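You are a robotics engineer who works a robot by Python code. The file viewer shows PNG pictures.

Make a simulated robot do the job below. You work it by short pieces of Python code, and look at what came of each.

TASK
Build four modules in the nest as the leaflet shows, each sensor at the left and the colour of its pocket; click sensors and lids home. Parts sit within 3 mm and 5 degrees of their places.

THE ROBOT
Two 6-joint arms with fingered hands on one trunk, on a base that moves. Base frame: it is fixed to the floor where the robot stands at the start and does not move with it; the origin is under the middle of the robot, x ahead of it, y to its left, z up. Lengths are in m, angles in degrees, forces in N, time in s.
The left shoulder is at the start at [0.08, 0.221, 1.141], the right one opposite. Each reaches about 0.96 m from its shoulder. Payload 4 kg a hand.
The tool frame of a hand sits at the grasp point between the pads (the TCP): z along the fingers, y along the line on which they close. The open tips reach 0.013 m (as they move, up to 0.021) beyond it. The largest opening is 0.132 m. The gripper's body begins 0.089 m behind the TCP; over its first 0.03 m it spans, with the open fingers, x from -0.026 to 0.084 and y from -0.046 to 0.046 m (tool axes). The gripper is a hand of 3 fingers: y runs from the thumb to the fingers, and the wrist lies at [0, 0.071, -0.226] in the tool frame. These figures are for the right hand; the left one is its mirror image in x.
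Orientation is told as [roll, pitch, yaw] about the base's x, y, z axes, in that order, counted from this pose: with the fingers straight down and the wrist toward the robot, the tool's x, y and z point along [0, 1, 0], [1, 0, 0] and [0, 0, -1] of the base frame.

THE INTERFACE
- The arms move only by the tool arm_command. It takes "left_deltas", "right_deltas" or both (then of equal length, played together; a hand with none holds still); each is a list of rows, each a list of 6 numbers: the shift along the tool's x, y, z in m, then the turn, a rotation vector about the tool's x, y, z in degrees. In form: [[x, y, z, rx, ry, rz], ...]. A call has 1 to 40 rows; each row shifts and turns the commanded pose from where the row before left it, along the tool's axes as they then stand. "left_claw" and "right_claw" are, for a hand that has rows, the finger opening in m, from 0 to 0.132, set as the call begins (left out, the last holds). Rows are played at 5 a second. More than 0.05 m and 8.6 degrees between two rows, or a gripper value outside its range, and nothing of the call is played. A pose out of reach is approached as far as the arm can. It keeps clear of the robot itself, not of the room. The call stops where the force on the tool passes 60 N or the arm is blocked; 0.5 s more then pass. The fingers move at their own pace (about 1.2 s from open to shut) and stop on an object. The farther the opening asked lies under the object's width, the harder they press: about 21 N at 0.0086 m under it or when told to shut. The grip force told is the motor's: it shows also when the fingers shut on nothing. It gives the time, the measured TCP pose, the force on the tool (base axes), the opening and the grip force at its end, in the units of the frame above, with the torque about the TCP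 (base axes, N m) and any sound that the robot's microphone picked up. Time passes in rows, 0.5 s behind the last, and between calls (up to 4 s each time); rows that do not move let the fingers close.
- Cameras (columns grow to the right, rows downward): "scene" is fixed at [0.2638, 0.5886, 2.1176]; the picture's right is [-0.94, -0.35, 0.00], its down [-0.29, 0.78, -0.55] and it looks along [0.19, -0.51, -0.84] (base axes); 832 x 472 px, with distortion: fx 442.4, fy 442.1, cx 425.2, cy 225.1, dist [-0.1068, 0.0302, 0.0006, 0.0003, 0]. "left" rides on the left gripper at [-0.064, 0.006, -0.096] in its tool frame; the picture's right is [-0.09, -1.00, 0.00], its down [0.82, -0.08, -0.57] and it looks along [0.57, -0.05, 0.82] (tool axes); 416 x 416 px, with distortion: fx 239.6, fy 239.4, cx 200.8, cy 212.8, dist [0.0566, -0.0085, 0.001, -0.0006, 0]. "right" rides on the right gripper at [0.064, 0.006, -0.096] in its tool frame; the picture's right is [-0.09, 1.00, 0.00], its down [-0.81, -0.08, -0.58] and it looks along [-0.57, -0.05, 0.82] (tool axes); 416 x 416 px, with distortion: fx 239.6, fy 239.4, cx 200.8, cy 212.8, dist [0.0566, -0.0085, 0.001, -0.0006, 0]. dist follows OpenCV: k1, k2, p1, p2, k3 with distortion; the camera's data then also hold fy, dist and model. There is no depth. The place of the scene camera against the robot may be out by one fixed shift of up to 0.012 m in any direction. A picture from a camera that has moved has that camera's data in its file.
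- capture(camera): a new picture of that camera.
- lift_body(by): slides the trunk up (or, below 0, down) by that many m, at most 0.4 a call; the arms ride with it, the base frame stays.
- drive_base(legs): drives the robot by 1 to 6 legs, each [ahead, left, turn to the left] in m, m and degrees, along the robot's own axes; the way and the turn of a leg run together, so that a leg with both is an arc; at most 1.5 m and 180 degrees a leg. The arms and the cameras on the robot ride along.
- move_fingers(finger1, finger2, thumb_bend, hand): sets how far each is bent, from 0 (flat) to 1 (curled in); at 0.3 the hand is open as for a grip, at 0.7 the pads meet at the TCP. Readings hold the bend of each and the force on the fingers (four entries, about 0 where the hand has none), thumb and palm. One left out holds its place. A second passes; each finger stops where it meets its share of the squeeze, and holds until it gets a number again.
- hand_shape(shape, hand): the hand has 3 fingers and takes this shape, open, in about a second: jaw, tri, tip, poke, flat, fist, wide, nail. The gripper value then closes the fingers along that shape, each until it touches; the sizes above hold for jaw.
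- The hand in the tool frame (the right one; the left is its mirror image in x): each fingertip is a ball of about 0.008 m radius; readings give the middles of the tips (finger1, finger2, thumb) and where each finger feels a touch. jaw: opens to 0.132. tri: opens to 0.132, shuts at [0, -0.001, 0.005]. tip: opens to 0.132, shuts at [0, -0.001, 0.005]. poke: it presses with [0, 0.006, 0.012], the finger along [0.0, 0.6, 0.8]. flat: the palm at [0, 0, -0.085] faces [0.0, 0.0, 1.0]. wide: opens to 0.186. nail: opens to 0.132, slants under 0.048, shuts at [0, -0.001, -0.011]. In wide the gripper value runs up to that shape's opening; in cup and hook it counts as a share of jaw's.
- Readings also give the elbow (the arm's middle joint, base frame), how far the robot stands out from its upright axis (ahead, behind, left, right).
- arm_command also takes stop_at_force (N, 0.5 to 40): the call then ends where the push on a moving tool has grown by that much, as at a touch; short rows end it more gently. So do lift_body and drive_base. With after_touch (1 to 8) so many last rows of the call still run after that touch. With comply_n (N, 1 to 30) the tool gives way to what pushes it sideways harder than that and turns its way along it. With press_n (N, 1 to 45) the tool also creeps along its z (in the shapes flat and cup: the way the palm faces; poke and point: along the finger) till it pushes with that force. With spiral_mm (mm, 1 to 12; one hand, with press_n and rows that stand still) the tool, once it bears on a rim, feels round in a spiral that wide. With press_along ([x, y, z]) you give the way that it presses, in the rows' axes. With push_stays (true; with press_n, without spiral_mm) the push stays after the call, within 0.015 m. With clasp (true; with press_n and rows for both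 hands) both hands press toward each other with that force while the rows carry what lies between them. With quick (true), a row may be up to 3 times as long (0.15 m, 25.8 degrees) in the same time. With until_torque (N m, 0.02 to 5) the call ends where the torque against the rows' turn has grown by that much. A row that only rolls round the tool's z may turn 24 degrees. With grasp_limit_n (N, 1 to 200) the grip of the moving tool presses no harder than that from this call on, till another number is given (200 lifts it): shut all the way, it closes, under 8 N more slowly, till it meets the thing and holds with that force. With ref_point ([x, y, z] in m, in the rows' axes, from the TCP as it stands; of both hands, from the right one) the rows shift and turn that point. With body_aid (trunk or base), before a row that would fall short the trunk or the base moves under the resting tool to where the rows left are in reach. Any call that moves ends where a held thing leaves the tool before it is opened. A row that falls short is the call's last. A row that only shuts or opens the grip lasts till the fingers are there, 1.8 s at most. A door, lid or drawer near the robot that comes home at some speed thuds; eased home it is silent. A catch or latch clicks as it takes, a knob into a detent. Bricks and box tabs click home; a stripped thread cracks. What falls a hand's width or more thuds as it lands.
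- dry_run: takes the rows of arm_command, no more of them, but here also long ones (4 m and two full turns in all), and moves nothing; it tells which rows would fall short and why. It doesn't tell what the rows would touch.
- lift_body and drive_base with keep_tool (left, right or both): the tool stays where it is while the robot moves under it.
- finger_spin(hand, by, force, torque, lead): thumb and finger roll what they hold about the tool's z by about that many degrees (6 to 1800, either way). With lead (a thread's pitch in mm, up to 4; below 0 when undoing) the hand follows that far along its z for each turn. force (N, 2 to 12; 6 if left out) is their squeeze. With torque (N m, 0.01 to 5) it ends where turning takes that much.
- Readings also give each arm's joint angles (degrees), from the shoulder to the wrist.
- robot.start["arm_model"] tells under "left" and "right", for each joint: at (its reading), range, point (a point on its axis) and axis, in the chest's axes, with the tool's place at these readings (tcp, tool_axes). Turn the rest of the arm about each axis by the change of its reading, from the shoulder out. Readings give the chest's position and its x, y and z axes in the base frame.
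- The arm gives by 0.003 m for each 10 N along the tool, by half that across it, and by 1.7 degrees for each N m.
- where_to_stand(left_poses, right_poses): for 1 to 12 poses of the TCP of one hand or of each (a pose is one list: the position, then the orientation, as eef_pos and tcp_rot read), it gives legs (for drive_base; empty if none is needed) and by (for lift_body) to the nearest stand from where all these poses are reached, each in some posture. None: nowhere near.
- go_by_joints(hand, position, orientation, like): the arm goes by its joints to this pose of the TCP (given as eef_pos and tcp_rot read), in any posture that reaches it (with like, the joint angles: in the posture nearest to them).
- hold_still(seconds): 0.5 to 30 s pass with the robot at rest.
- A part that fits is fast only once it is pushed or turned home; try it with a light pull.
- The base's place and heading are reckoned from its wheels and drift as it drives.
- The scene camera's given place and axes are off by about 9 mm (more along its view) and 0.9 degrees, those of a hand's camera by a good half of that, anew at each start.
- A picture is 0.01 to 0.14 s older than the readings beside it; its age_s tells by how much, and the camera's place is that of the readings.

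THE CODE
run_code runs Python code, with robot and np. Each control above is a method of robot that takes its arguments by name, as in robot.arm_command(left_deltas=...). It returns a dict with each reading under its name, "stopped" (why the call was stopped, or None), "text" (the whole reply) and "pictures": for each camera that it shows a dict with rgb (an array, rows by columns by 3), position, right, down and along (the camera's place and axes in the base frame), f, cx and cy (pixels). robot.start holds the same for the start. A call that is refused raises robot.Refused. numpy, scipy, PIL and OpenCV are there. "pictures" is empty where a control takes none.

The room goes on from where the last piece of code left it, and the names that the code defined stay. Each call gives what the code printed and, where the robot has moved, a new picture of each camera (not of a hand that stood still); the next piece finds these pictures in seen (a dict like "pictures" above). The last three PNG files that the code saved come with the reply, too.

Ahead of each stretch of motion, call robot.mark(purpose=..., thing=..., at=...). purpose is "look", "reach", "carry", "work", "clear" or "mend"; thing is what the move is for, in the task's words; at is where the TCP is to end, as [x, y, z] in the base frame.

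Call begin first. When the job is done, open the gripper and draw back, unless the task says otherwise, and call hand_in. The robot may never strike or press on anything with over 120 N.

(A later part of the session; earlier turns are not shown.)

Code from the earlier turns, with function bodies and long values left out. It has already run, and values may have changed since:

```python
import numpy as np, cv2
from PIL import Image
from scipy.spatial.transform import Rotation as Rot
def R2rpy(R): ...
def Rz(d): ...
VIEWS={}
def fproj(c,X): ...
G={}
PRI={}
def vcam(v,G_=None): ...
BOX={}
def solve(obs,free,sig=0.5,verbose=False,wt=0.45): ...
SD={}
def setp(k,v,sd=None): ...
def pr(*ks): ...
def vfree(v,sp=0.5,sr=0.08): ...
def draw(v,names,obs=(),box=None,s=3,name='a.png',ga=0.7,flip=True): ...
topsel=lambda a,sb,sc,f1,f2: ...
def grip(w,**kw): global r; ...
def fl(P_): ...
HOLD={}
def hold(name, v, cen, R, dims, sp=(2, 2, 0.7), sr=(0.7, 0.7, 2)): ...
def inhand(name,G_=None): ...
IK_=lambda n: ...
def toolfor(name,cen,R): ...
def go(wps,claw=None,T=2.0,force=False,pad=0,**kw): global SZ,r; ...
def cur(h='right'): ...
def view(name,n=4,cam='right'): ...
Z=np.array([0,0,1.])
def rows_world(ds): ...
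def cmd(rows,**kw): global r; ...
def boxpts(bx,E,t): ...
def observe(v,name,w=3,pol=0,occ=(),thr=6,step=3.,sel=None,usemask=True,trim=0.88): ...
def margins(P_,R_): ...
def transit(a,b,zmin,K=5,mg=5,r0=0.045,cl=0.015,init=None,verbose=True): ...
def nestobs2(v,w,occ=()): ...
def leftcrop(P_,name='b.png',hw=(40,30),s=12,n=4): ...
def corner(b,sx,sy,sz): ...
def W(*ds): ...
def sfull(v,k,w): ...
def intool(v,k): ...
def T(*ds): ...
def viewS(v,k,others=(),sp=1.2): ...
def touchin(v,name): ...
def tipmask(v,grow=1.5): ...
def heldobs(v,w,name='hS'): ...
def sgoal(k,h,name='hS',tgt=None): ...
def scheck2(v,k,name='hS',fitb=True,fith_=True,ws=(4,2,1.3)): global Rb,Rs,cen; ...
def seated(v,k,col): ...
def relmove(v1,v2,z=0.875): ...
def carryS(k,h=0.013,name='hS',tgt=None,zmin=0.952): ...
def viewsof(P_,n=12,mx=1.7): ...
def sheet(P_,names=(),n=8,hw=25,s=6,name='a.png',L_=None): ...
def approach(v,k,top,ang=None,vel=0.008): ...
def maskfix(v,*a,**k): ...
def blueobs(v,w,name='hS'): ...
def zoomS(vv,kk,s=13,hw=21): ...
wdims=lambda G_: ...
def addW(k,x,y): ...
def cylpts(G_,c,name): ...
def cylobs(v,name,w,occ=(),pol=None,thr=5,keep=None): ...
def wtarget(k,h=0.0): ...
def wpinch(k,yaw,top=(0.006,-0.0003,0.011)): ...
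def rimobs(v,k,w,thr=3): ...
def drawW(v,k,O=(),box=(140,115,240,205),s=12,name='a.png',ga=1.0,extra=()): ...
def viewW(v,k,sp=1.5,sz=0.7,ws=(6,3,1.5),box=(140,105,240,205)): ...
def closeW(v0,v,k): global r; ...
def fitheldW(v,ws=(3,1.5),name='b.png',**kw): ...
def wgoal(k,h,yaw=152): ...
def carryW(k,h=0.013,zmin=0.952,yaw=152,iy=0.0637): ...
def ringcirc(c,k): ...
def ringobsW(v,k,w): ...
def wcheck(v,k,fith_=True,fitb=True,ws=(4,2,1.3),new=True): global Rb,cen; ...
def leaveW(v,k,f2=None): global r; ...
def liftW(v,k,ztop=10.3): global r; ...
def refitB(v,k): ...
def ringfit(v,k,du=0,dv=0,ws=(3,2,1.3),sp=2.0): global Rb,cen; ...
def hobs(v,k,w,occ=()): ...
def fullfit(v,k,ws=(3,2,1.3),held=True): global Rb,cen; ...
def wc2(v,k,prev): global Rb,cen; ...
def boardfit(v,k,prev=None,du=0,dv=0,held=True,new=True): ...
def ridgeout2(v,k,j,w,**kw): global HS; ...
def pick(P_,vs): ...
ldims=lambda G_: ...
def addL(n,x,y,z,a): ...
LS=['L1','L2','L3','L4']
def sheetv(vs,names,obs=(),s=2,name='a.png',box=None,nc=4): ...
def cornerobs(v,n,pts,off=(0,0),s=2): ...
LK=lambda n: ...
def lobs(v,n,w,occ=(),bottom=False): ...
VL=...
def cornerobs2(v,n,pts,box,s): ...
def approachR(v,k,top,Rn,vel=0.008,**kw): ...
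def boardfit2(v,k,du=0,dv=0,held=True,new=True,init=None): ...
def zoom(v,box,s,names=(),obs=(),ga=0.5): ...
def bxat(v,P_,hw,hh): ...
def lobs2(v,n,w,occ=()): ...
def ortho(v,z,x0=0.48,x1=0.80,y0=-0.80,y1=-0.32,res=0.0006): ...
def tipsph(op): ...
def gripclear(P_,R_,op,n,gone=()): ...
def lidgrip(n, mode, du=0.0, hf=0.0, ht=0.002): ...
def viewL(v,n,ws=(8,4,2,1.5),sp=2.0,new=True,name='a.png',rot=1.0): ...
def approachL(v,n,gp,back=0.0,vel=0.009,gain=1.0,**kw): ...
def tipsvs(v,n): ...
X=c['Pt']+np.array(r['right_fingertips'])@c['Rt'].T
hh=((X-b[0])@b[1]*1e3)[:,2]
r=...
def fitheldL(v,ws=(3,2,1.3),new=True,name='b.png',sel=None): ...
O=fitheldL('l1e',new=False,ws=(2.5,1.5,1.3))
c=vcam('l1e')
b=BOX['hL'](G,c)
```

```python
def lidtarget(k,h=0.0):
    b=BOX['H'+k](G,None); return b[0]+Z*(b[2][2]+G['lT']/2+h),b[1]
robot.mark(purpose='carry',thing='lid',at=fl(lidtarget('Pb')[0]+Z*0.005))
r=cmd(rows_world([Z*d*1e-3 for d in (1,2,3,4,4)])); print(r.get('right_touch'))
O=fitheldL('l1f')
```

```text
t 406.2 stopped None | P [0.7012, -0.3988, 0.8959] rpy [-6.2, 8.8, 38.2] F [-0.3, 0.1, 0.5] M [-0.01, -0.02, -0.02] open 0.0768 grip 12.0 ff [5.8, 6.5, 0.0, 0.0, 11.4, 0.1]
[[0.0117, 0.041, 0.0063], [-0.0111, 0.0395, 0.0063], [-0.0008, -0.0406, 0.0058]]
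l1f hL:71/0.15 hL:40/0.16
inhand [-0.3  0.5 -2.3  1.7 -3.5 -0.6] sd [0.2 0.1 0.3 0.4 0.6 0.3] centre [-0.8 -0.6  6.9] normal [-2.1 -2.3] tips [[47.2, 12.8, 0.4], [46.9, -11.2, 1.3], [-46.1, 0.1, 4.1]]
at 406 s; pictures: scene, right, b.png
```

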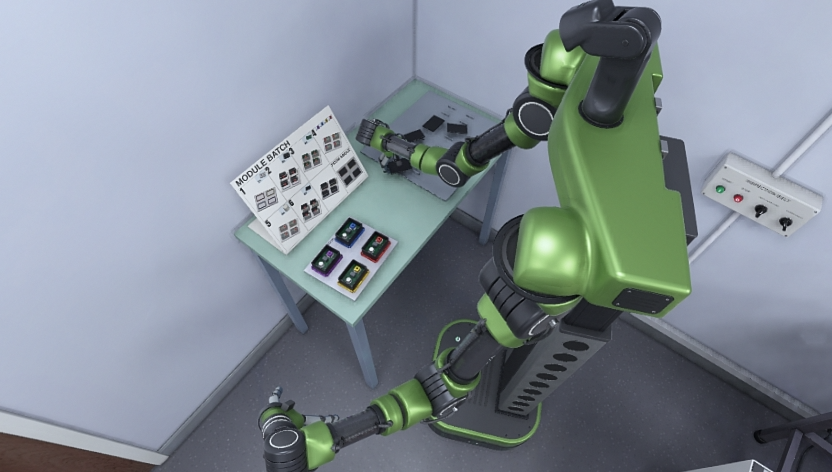

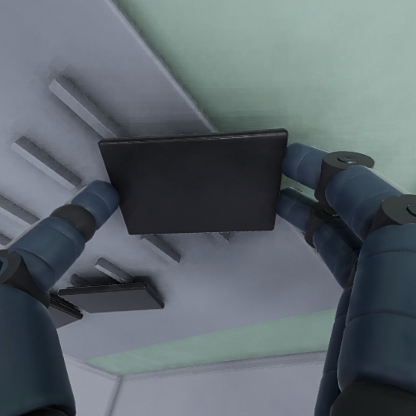

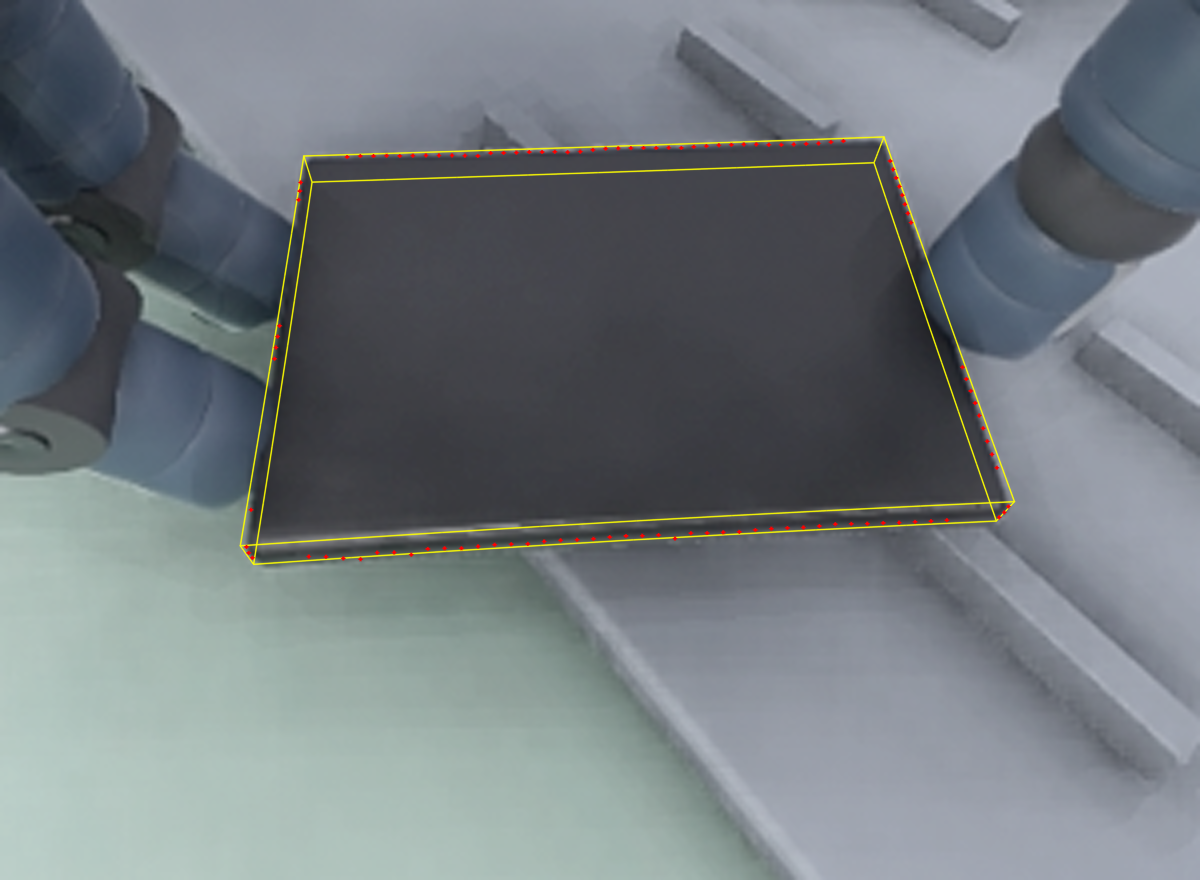

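```python
r=cmd(rows_world([Z*d*1e-3 for d in (4,6,6)])); print(r.get('right_touch'))
O=fitheldL('l1g')
cen,Rb=lidtarget('Pb'); print(cen,np.degrees(np.arctan2(Rb[1,0],Rb[0,0])))
Pt,Rt=toolfor('hL',cen+Z*0.012,Rb); print(Pt,R2rpy(Rt),margins(Pt,Rt),margins(Pt-Z*0.012,Rt)[0])
```

```text
t 407.3 stopped None | P [0.6987, -0.3981, 0.913] rpy [-6.2, 8.7, 38.3] F [0.5, 0.6, -0.1] M [-0.01, -0.01, 0.0] open 0.0768 grip 11.7 ff [5.7, 6.5, 0.0, 0.0, 11.3, 0.1]
[[0.0122, 0.0411, 0.0059], [-0.0113, 0.0402, 0.0062], [0.0, -0.0415, 0.0055]]
l1g hL:74/0.12 hL:40/0.24
inhand [-0.5  1.  -2.2  0.3 -3.9 -0.4] sd [0.2 0.1 0.2 0.4 0.6 0.3] centre [-0.3 -0.7  6.8] normal [-0.7 -2.7] tips [[47.4, 12.2, 0.3], [47.0, -11.9, 0.6], [-45.9, -0.4, 4.4]]
[ 0.74255217 -0.06844046  0.91109574] 80.20647734952028
[ 0.74232501 -0.06732419  0.92988473] [-0.72141169  2.65808478 80.71380979] (array([ 93.61956733,  91.53605532,  80.98874747,   4.38935818,
        95.61064182, 104.49272157,  45.9386539 ]), array([ -13.38043267,   25.53605532,    0.        ,   66.01125253,
        -39.13926674, -110.61064182,  -67.50727843])) [ 93.61956733  91.77034563  83.36566393   6.05718823  93.94281177
 105.92250006  41.96517865]
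at 407 s; pictures: scene, right, b.png
```

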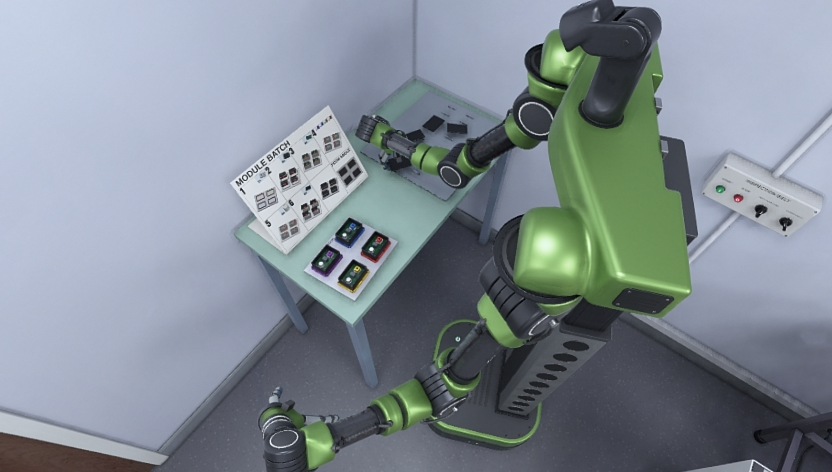

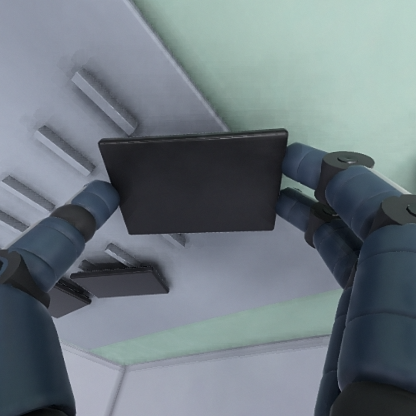

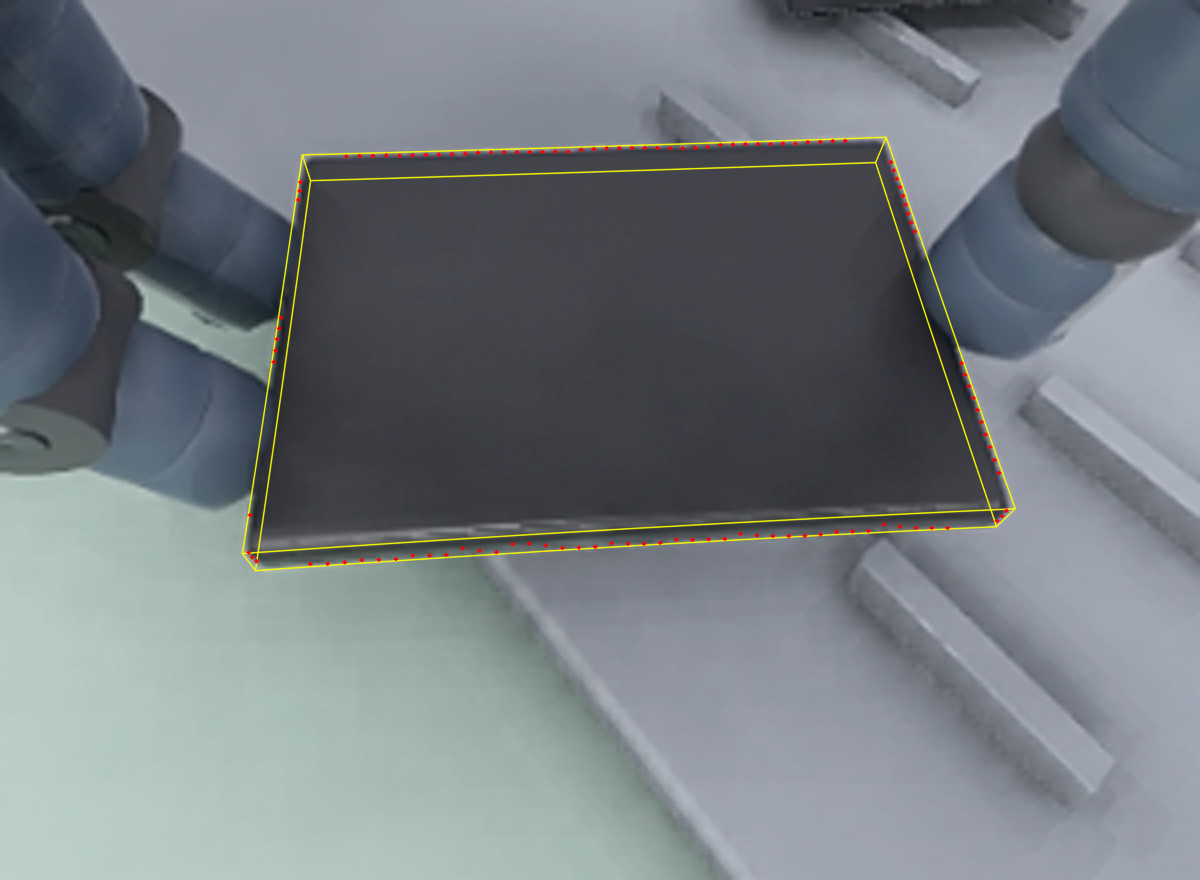

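```python
bx_=(90,120,300,160)
Image.fromarray(np.vstack([zoom(v,bx_,7,ga=0.45) for v in ('l1e','l1f','l1g')]+[zoom('l1g',bx_,7,['hL'],O,ga=0.45)]+[zoom(v,(90,205,300,245),7,ga=0.45) for v in ('l1f','l1g')])).save('a.png')
for v in ('l1f','l1g'):
    print(v,VIEWS[v]['rgb'][124:146,250:256].mean((1,2)).round().astype(int).tolist())
```

```text
l1f [98, 95, 93, 95, 91, 92, 74, 58, 37, 31, 55, 66, 87, 50, 40, 40, 38, 36, 36, 37, 36, 36]
l1g [117, 117, 117, 118, 117, 116, 80, 63, 41, 35, 58, 68, 88, 50, 39, 40, 37, 36, 36, 36, 36, 35]
at 407 s; pictures: a.png
```

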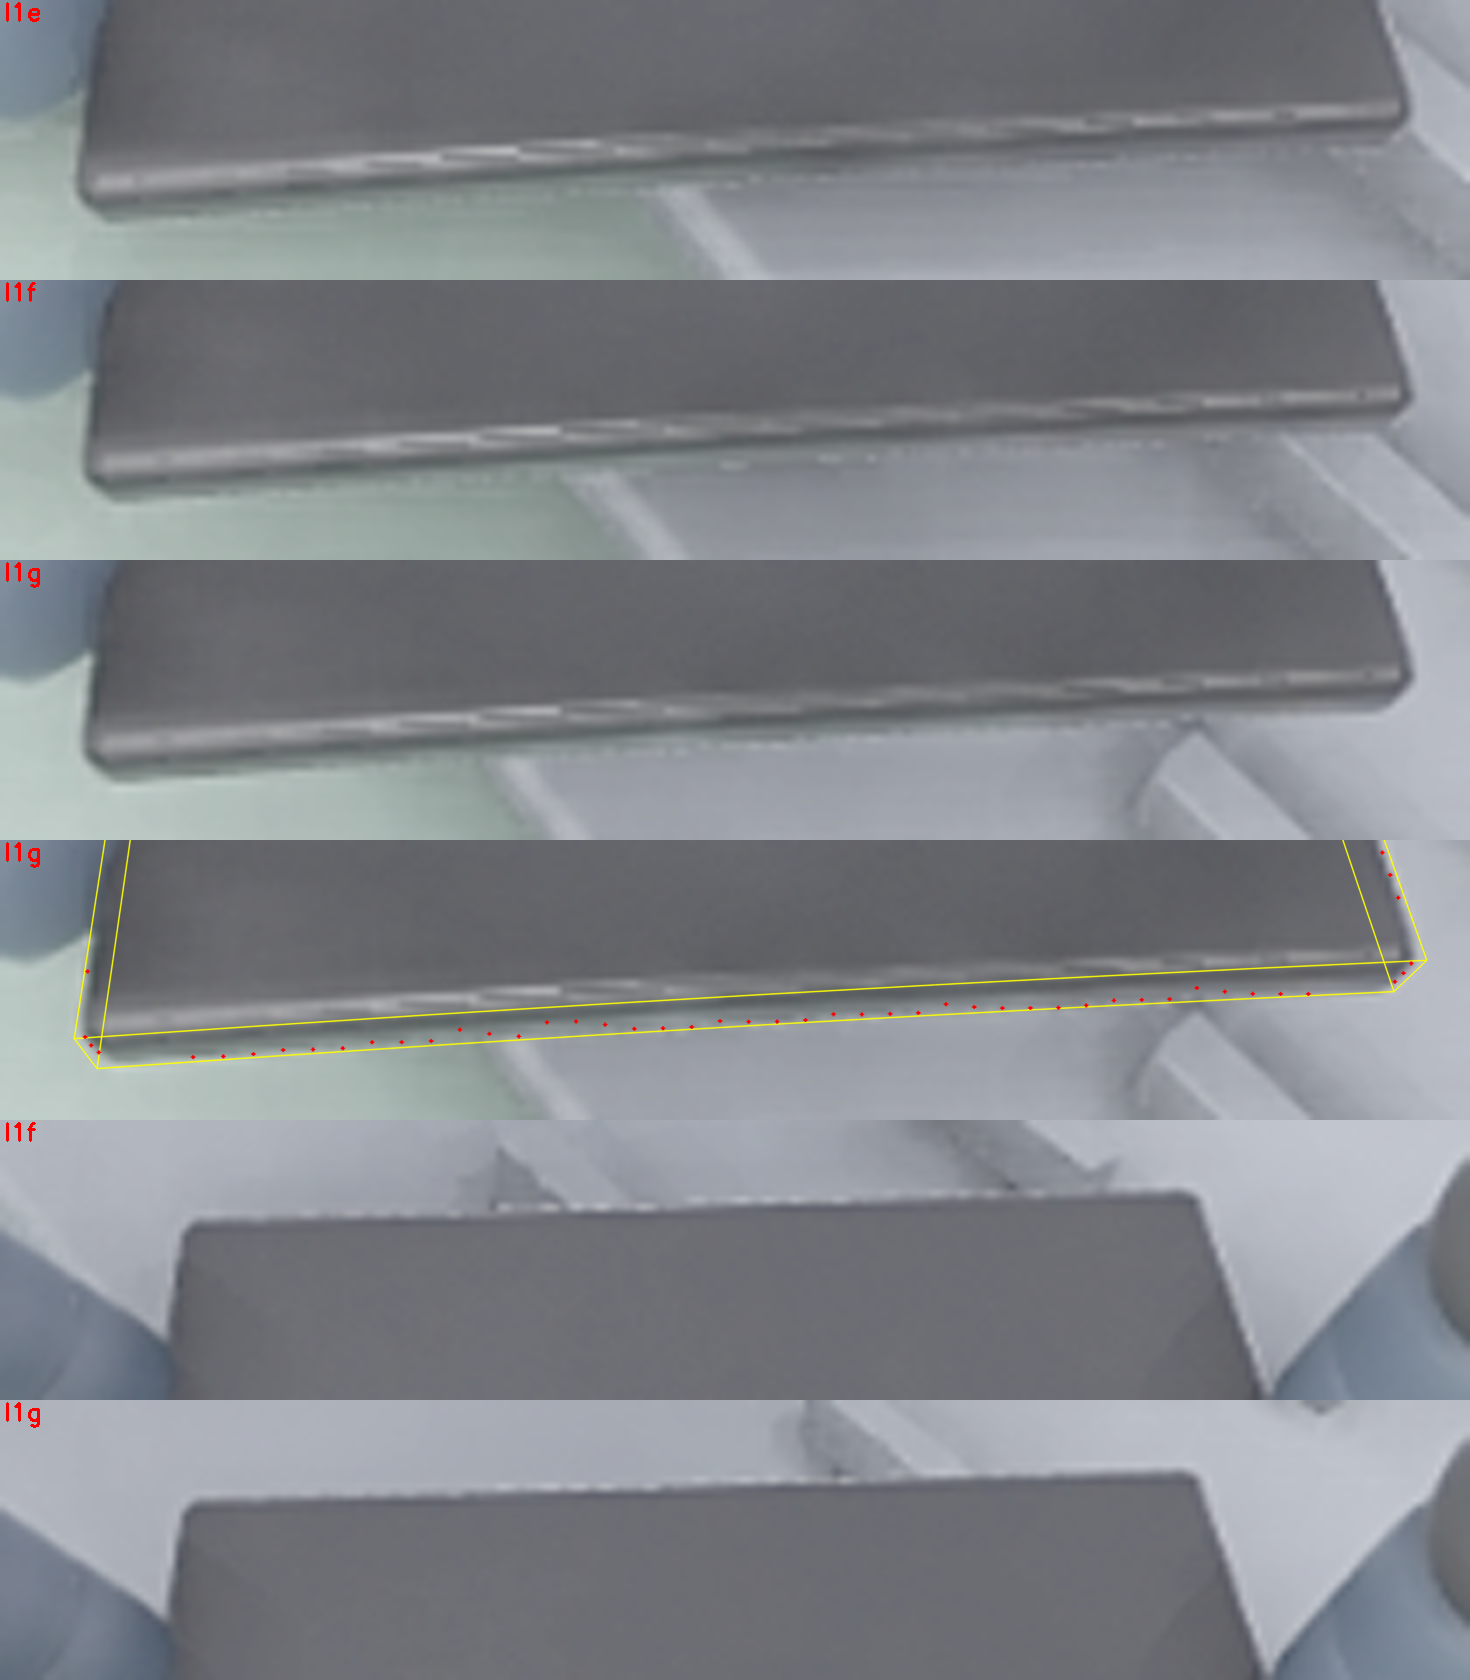

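```python
setp('lrt',0.002,0.001); setp('lrv',0.0025,0.001); setp('lrm',0.0005,0.0005)
ldims=lambda G_:((G_['lL']/2,G_['lW']/2,G_['lT']/2),G_['lrb'])
def rnd(o):
    # turn an edge observation into one with true rounded-edge offsets
    if o is None: return None
    E,T_,out,me,nn,name=o['E'],o['T'],o['out'],o['me'],o['nn'],o['name']; b=BOX[name](G,vcam(o['v'])); ol=out@b[1]; fac=np.abs(ol).sum(1)-1
    kind=np.where(E[:,0]==2,1,np.where(((E[:,0]==0)&(E[:,2]==1))|((E[:,0]==1)&(E[:,1]==1)),0,2))
    def fn(G_,c):
        bx=BOX[name](G_,c); rho=np.array([G_['lrt'],G_['lrv'],G_['lrm']])[kind]
        return ((fproj(c,boxpts(bx,E,T_)+out*(rho*fac)[:,None])-me)*nn).sum(1)
    return dict(o,fn=fn)
def lobs2(v,n,w,occ=(),others=True):
    oc=[o for o in list(occ)+(LS if others else []) if o!=n and o in BOX]
    a_=observe(v,n,w,1,oc,sel=lambda a,sb,sc,f1,f2:(f1!=f2) and (a==2 or topsel(a,sb,sc,f1,f2)),trim=.86,thr=5)
    b_=observe(v,n,min(w,2.5),2,oc,sel=lambda a,sb,sc,f1,f2:(f1!=f2) and a!=2 and not topsel(a,sb,sc,f1,f2),trim=.86,thr=5)
    if b_: b_['wt']=0.6
    return [rnd(a_),rnd(b_)]
G['lrb']=0.0005
setp('lL',0.082,0.0005); setp('lW',0.0548,0.0005); setp('lT',0.0055,0.0008)
for q_,x in zip('apq',(38.6,9.4,-6.9)): G['L1'+q_]=x; PRI['L1'+q_]=(x,2)
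VL['L1']+=['l1a','l1b','l1c']; VL['L2']+=['l1a','l1g']
allv=sorted({v for L_ in VL.values() for v in L_})
for v in allv:
    ks=vfree(v)
    for i in range(3): PRI[ks[i]]=(0,0.12)
    for i in (3,4,5): PRI[ks[i]]=(0,1.0)
for w in (2.5,1.5):
    OL=sum([lobs2(v,n,w) for n in LS for v in VL[n]],[])+lobs2('l1g','hL',w,others=False)
    solve(OL,sum([LK(n) for n in LS],[])+['lL','lW','lT','lrt','lrv','lrm']+sum([vfree(v) for v in allv],[])+IK_('hL'),verbose=False)
for n in LS: pr(*LK(n))
pr('lL','lW','lT','lrt','lrv','lrm')
def fitheldL(v,ws=(3,2,1.3),new=True,name='b.png'):
    if new: view(v); maskfix(v,90)
    for w in ws: O=lobs2(v,'hL',w,others=False); solve(O,IK_('hL'),verbose=w<2)
    t,R_=inhand('hL'); X=(np.array(VIEWS[v]['tips'])-t)@R_*1e3
    print('inhand sd',np.round([SD[q_] for q_ in IK_('hL')],1),'centre',np.round(t*1e3,1),'normal',np.round(np.degrees(R_[:2,2]),1),'tips',np.round(X,1).tolist())
    draw(v,['hL'],O,box=(50,50,350,270),s=4,name=name); return O
O=fitheldL('l1f',new=False,ws=(2,1.3)); O=fitheldL('l1g',new=False,ws=(2,1.3))
```

```text
L1x=0.7007(0.0004)  L1y=-0.4018(0.0003)  L1z=0.8789(0.0004)  L1a=38.4680(0.1207)  L1p=9.7805(0.1533)  L1q=-6.8564(0.2198)
L2x=0.7134(0.0005)  L2y=-0.5690(0.0004)  L2z=0.8818(0.0004)  L2a=46.0054(0.6405)  L2p=4.4548(0.2809)  L2q=8.6682(0.2737)
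L3x=0.6649(0.0010)  L3y=-0.6673(0.0004)  L3z=0.8824(0.0005)  L3a=74.2769(0.4349)  L3p=0.3854(0.2190)  L3q=-0.4449(0.3117)
L4x=0.5675(0.0006)  L4y=-0.6775(0.0003)  L4z=0.8813(0.0005)  L4a=18.2354(0.1909)  L4p=-4.7774(0.2504)  L4q=8.1813(0.4039)
lL=0.0818(0.0002)  lW=0.0545(0.0002)  lT=0.0058(0.0003)  lrt=-0.0004(0.0005)  lrv=-0.0001(0.0004)  lrm=-0.0000(0.0004)
l1f hL:59/0.12 hL:20/0.78
inhand sd [0.2 0.3 0.3 0.6 0.7 0.5] centre [ 0.2 -0.8  6.4] normal [-0.3 -3. ] tips [[47.5, 11.4, -0.3], [46.9, -12.7, -0.2], [-45.9, -0.6, 4.2]]
l1g hL:58/0.10 hL:24/0.11
inhand sd [0.2 0.2 0.3 0.6 0.7 0.4] centre [-0.1 -0.7  6.4] normal [-0.8 -2.6] tips [[47.3, 11.9, -0.1], [46.9, -12.2, 0.2], [-46.0, -0.5, 3.9]]
at 407 s; pictures: b.png
```

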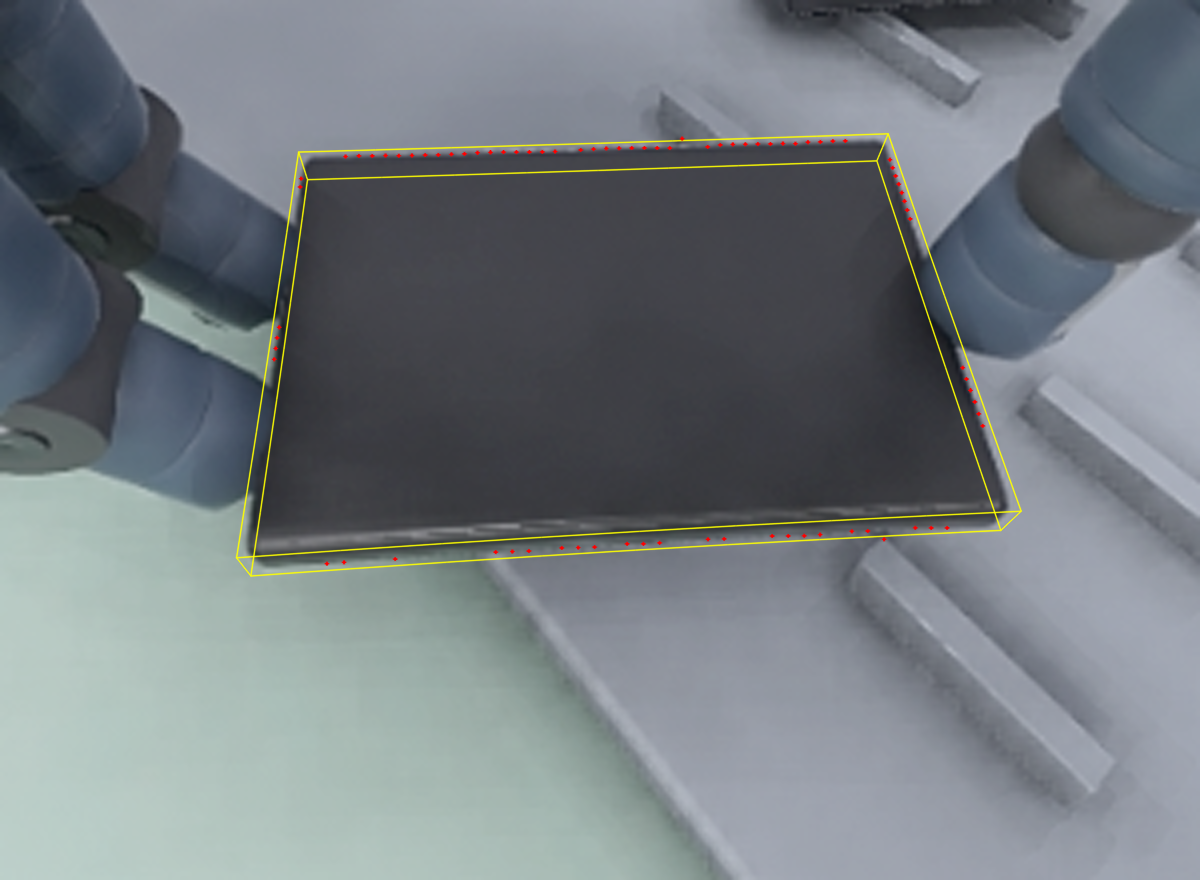

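```python
setp('lrb',0.0015,0.0007); setp('lrb2',0.001,0.0007)
ldims=lambda G_:((G_['lL']/2,G_['lW']/2,G_['lT']/2),(G_['lrb'],G_['lrb2']))
t_,R__=HOLD['hL']; keepv={q_:G[q_] for q_ in IK_('hL')}
def _f(G_,c):
    t,R_=inhand('hL',G_); h,rb=ldims(G_); return c['Pt']+c['Rt']@t,c['Rt']@R_,h,rb
BOX['hL']=_f
rnd=lambda o:o
setp('lL',0.082,0.0005); setp('lW',0.0548,0.0005); setp('lT',0.0055,0.0008)
for w in (2.5,1.5):
    OL=sum([lobs2(v,n,w) for n in LS for v in VL[n]],[])+lobs2('l1g','hL',w,others=False)
    solve(OL,sum([LK(n) for n in LS],[])+['lL','lW','lT','lrb','lrb2']+sum([vfree(v) for v in allv],[])+IK_('hL'),verbose=False)
for n in LS: pr(*LK(n))
pr('lL','lW','lT','lrb','lrb2')
O=fitheldL('l1g',new=False,ws=(2,1.3))
```

```text
L1x=0.7007(0.0004)  L1y=-0.4019(0.0003)  L1z=0.8790(0.0003)  L1a=38.4341(0.1263)  L1p=9.8816(0.1582)  L1q=-6.8944(0.2310)
L2x=0.7134(0.0005)  L2y=-0.5688(0.0004)  L2z=0.8819(0.0003)  L2a=45.2499(0.6584)  L2p=4.6930(0.2898)  L2q=8.8217(0.2791)
L3x=0.6649(0.0009)  L3y=-0.6674(0.0004)  L3z=0.8826(0.0005)  L3a=74.3329(0.4358)  L3p=0.3463(0.2219)  L3q=-0.3406(0.3058)
L4x=0.5674(0.0006)  L4y=-0.6775(0.0003)  L4z=0.8815(0.0004)  L4a=18.2374(0.1916)  L4p=-4.9290(0.2576)  L4q=7.9175(0.4305)
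lL=0.0817(0.0002)  lW=0.0542(0.0002)  lT=0.0055(0.0003)  lrb=0.0022(0.0004)  lrb2=0.0014(0.0003)
l1g hL:71/0.14 hL:39/0.29
inhand sd [0.2 0.1 0.3 0.5 0.6 0.4] centre [-0.4 -0.9  6.5] normal [-0.3 -2.8] tips [[47.6, 12.1, -0.1], [47.1, -12.1, 0.1], [-45.8, -0.2, 4.2]]
at 407 s; pictures: b.png
```

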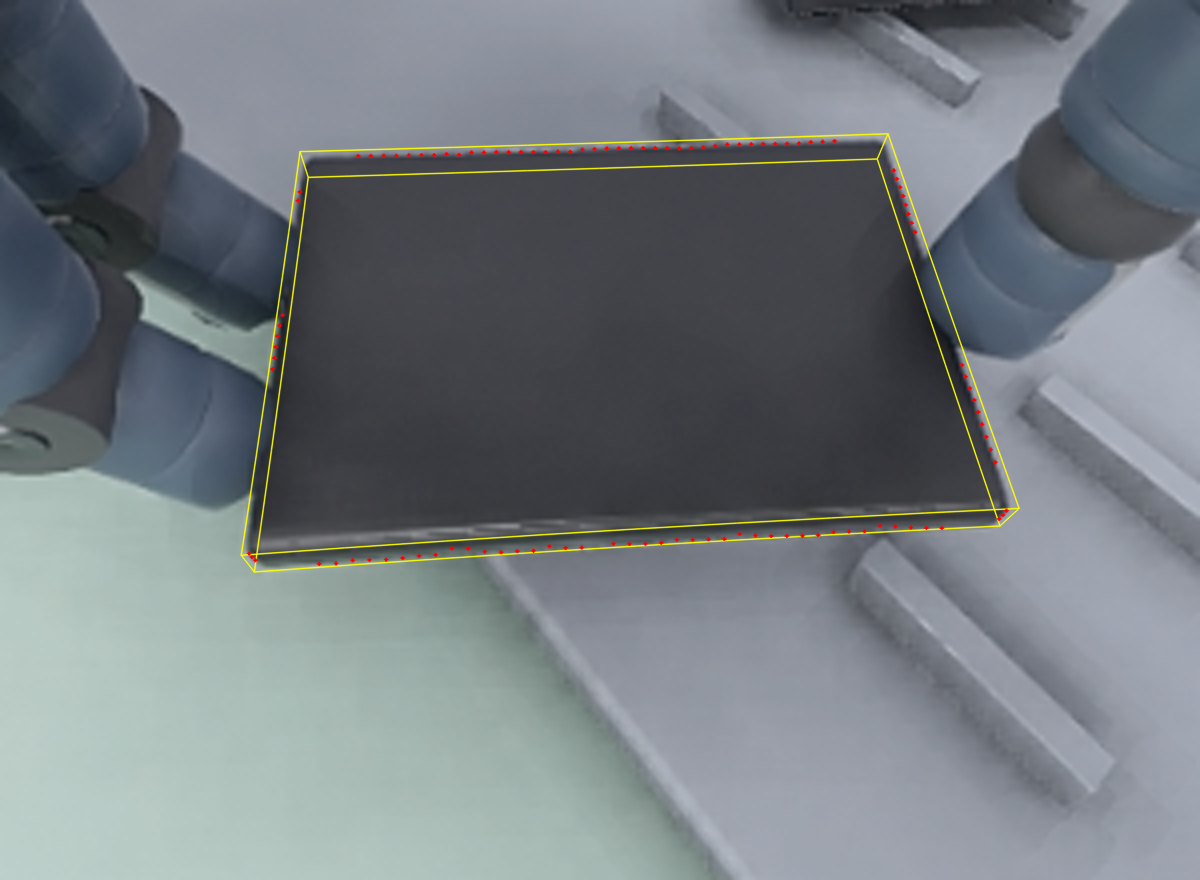

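```python
def lidgoal(k,h):
    cen,Rb_=lidtarget(k,h); t,Ri=inhand('hL'); best=None
    for Rc in (Rb_,Rb_@Rz(180)):
        Rt=Rc@Ri.T; y=R2rpy(Rt)[2]%360
        if 50<y<200: best=(cen-Rt@t,Rt,Rc)
    return best
def carryL(k,h=0.010,zmin=0.945):
    Pt,Rt,Rc=lidgoal(k,h); print(np.round(Pt,4),np.round(R2rpy(Rt),1))
    P0,R0c=cur(); a=(np.r_[P0[:2],max(P0[2]+0.008,0.922)],R0c); b=(np.r_[Pt[:2],zmin-0.002],Rt)
    tr_=transit(a,b,zmin,verbose=True,mg=4); go([(a[0],a[1],0.02)]+[(p,R_,0.036,6) for p,R_ in tr_]+[(Pt,Rt,0.015)]); print(r['right_bend'],r.get('right_touch'))
def lcheck(v,k,new=True,ws=(5,2.5,1.3),fitH=False,fitl=False,init=None):
    global cen,Rb
    if new: view(v,n=6); maskfix(v,90)
    ks=vfree(v)
    if init is not None:
        for i in (3,4,5): G[ks[i]]=init[i-3]
    for i in (3,4,5): PRI[ks[i]]=(0,1.5 if i<5 else 1.0)
    def _big(G_,c): b=BOX['hL'](G_,c); return b[0],b[1],np.array(b[2])+0.0012,0.
    BOX['hLb']=_big; occ=['hLb']+[n for n in BOX if n.startswith('LP')]
    for w in ws: O2=nestobs2(v,w,occ); solve(O2,ks,verbose=w<2)
    OH=hobs(v,k,1.8,occ)
    if fitH and OH[0] is not None: solve(OH,['H'+k+n for n in 'uva'],verbose=True)
    OL_=lobs2(v,'hL',1.5,others=False)
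    cen,Rb=lidtarget(k); Rb=lidgoal(k,0)[2]; c=vcam(v); b=BOX['hL'](G,c); d=Rb.T@(b[0]-cen)*1e3; rv=np.degrees(Rot.from_matrix(Rb.T@b[1]).as_rotvec())
    print('view',np.round([G[q_] for q_ in ks[3:]],1),np.round([SD[q_] for q_ in ks[3:]],1),'H',np.round([G['H'+k+n] for n in 'uva'],2),'| lid - seat',np.round(d,2),'rot',np.round(rv,2),'F',np.round(Rb.T@r['right_force'],1))
    draw(v,['hL','H'+k],O2+OH+OL_[:1],box=(20,10,380,300),s=4,name='a.png'); return d,rv
carryL('Pb'); d,rv=lcheck('l1h','Pb')
```

```text
[ 0.7424 -0.0672  0.9275] [-0.3  2.8 80.5]
[[700, -399, 922, 39, 6, 9], [721, -359, 945, 49, 6, 6], [733, -302, 945, 56, 5, 5], [744, -243, 945, 63, 4, 4], [754, -182, 945, 70, 3, 3], [761, -122, 945, 76, 2, 3], [742, -67, 943, 81, 0, 3]]
rows 14 margins [ 85  45  73   3  96 102  41] max step 4.0 room 0.040 q_end [ -13   26    0   65  -39 -111  -67]
t 411.1 stopped None | P [0.7407, -0.0654, 0.9264] rpy [-0.5, 3.0, 80.8] F [-0.1, 0.4, -0.5] M [-0.03, 0.01, 0.0] open 0.0764 grip 12.2 ff [5.5, 6.2, 0.1, 0.1, 10.3, 0.0]
   err mm/deg [-1.7  1.8 -1.1] [-0.2  -0.13  0.26]
[0.47, 0.47, 0.47] [[0.0123, 0.0414, 0.0066], [-0.012, 0.0399, 0.0057], [-0.0011, -0.041, 0.0069]]
l1h nest:14/0.18 Pp0:8/0.11 Pp1:6/0.41 Pb0:19/0.25 Pr2:17/0.26
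view [-0.2  0.1 -0.2] [0.1 0.2 0.3] H [-0.69 -0.36 -0.02] | lid - seat [1.16 2.43 8.2 ] rot [-0.12  0.26  0.19] F [ 0.4  0.2 -0.5]
at 411 s; pictures: scene, right, a.png
```

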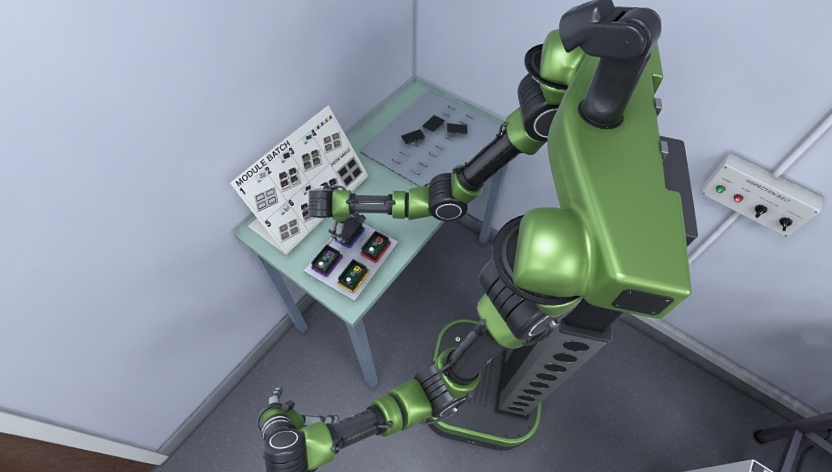

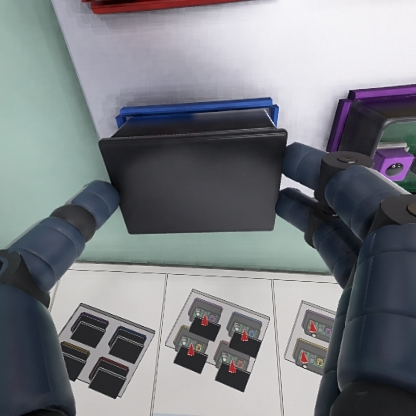

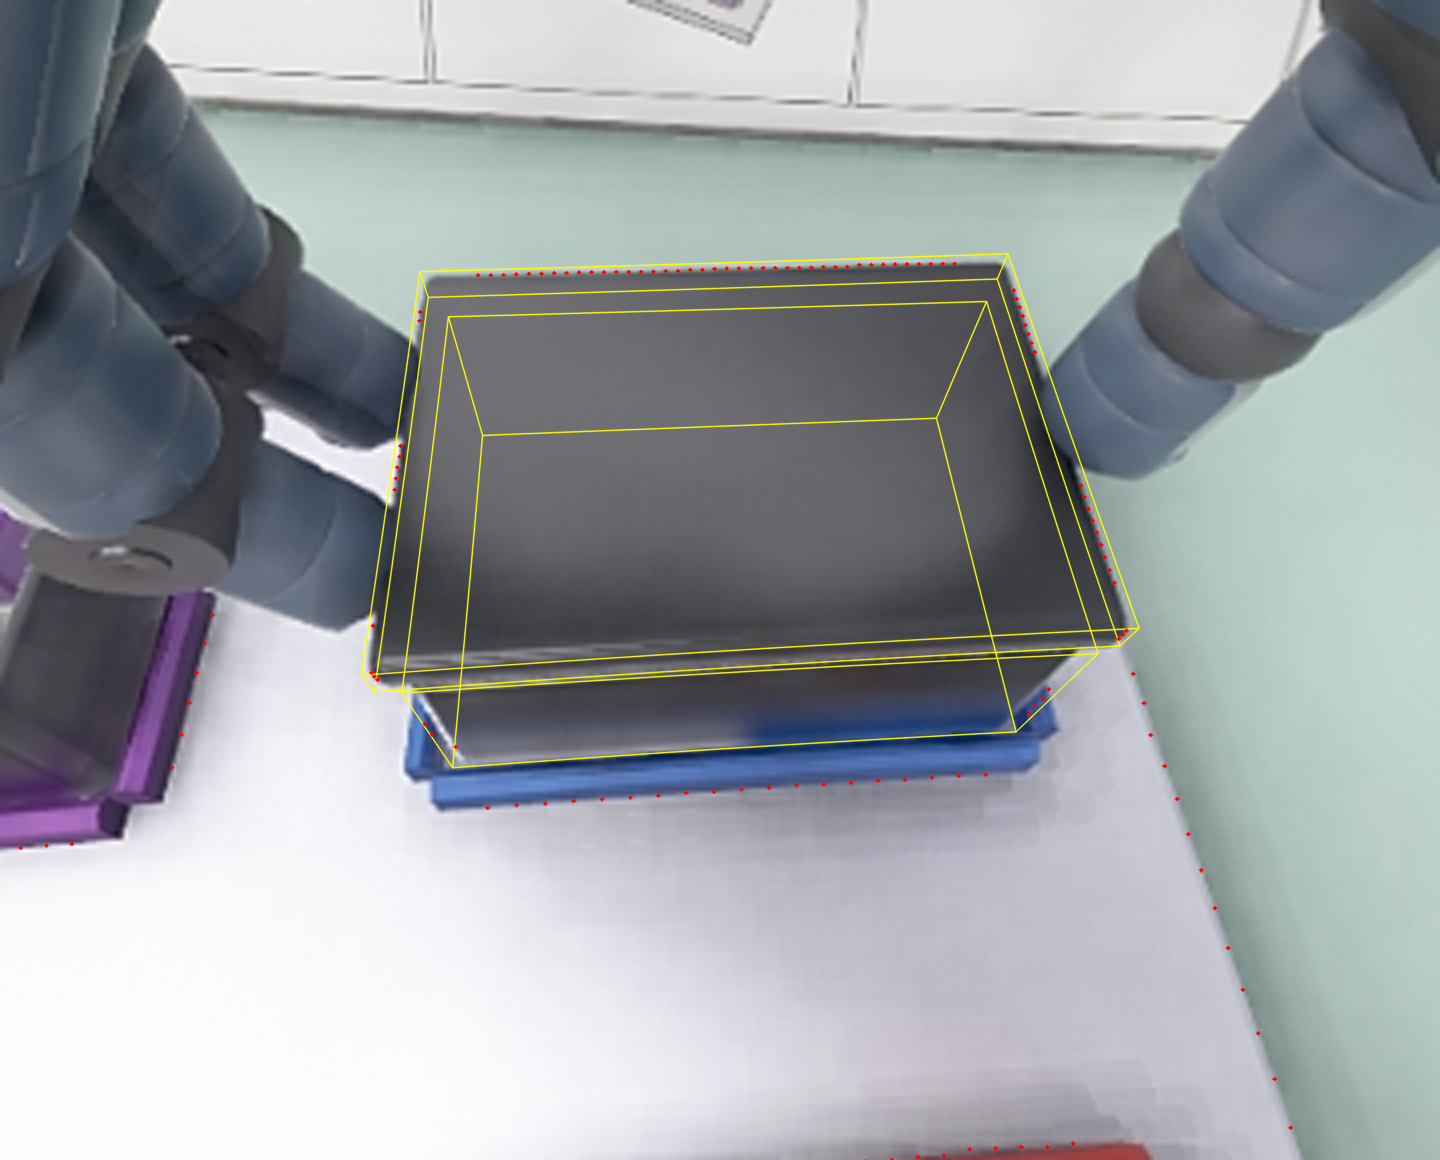

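```python
G['HPbv']=-0.05
r=cmd(W((-0.45,-1.2,-1.8),(-0.25,-0.75,-1.4),(0,0,-0.5)),stop_at_force=3)
d,rv=lcheck('l1i','Pb')
leftcrop(cen,hw=(50,35),s=12)
Image.fromarray(zoom('l1h',(40,270,350,416),5,ga=0.9)).save('c.png')
```

```text
t 412.0 stopped None | P [0.7435, -0.0672, 0.922] rpy [-0.4, 3.0, 80.8] F [-0.9, 0.3, -0.4] M [0.0, 0.0, 0.0] open 0.0764 grip 11.5 ff [5.5, 6.2, 0.0, 0.0, 10.3, 0.0]
l1i nest:13/0.09 Pp0:7/0.07 Pp1:7/0.07 Pb0:19/0.11
view [-0.6 -0.2 -0.2] [0.1 0.2 0.3] H [-0.69 -0.05 -0.02] | lid - seat [-0.6  -1.16  4.38] rot [-0.06  0.26  0.2 ] F [ 0.1  0.9 -0.4]
at 412 s; pictures: scene, right, a.png, b.png, c.png
```

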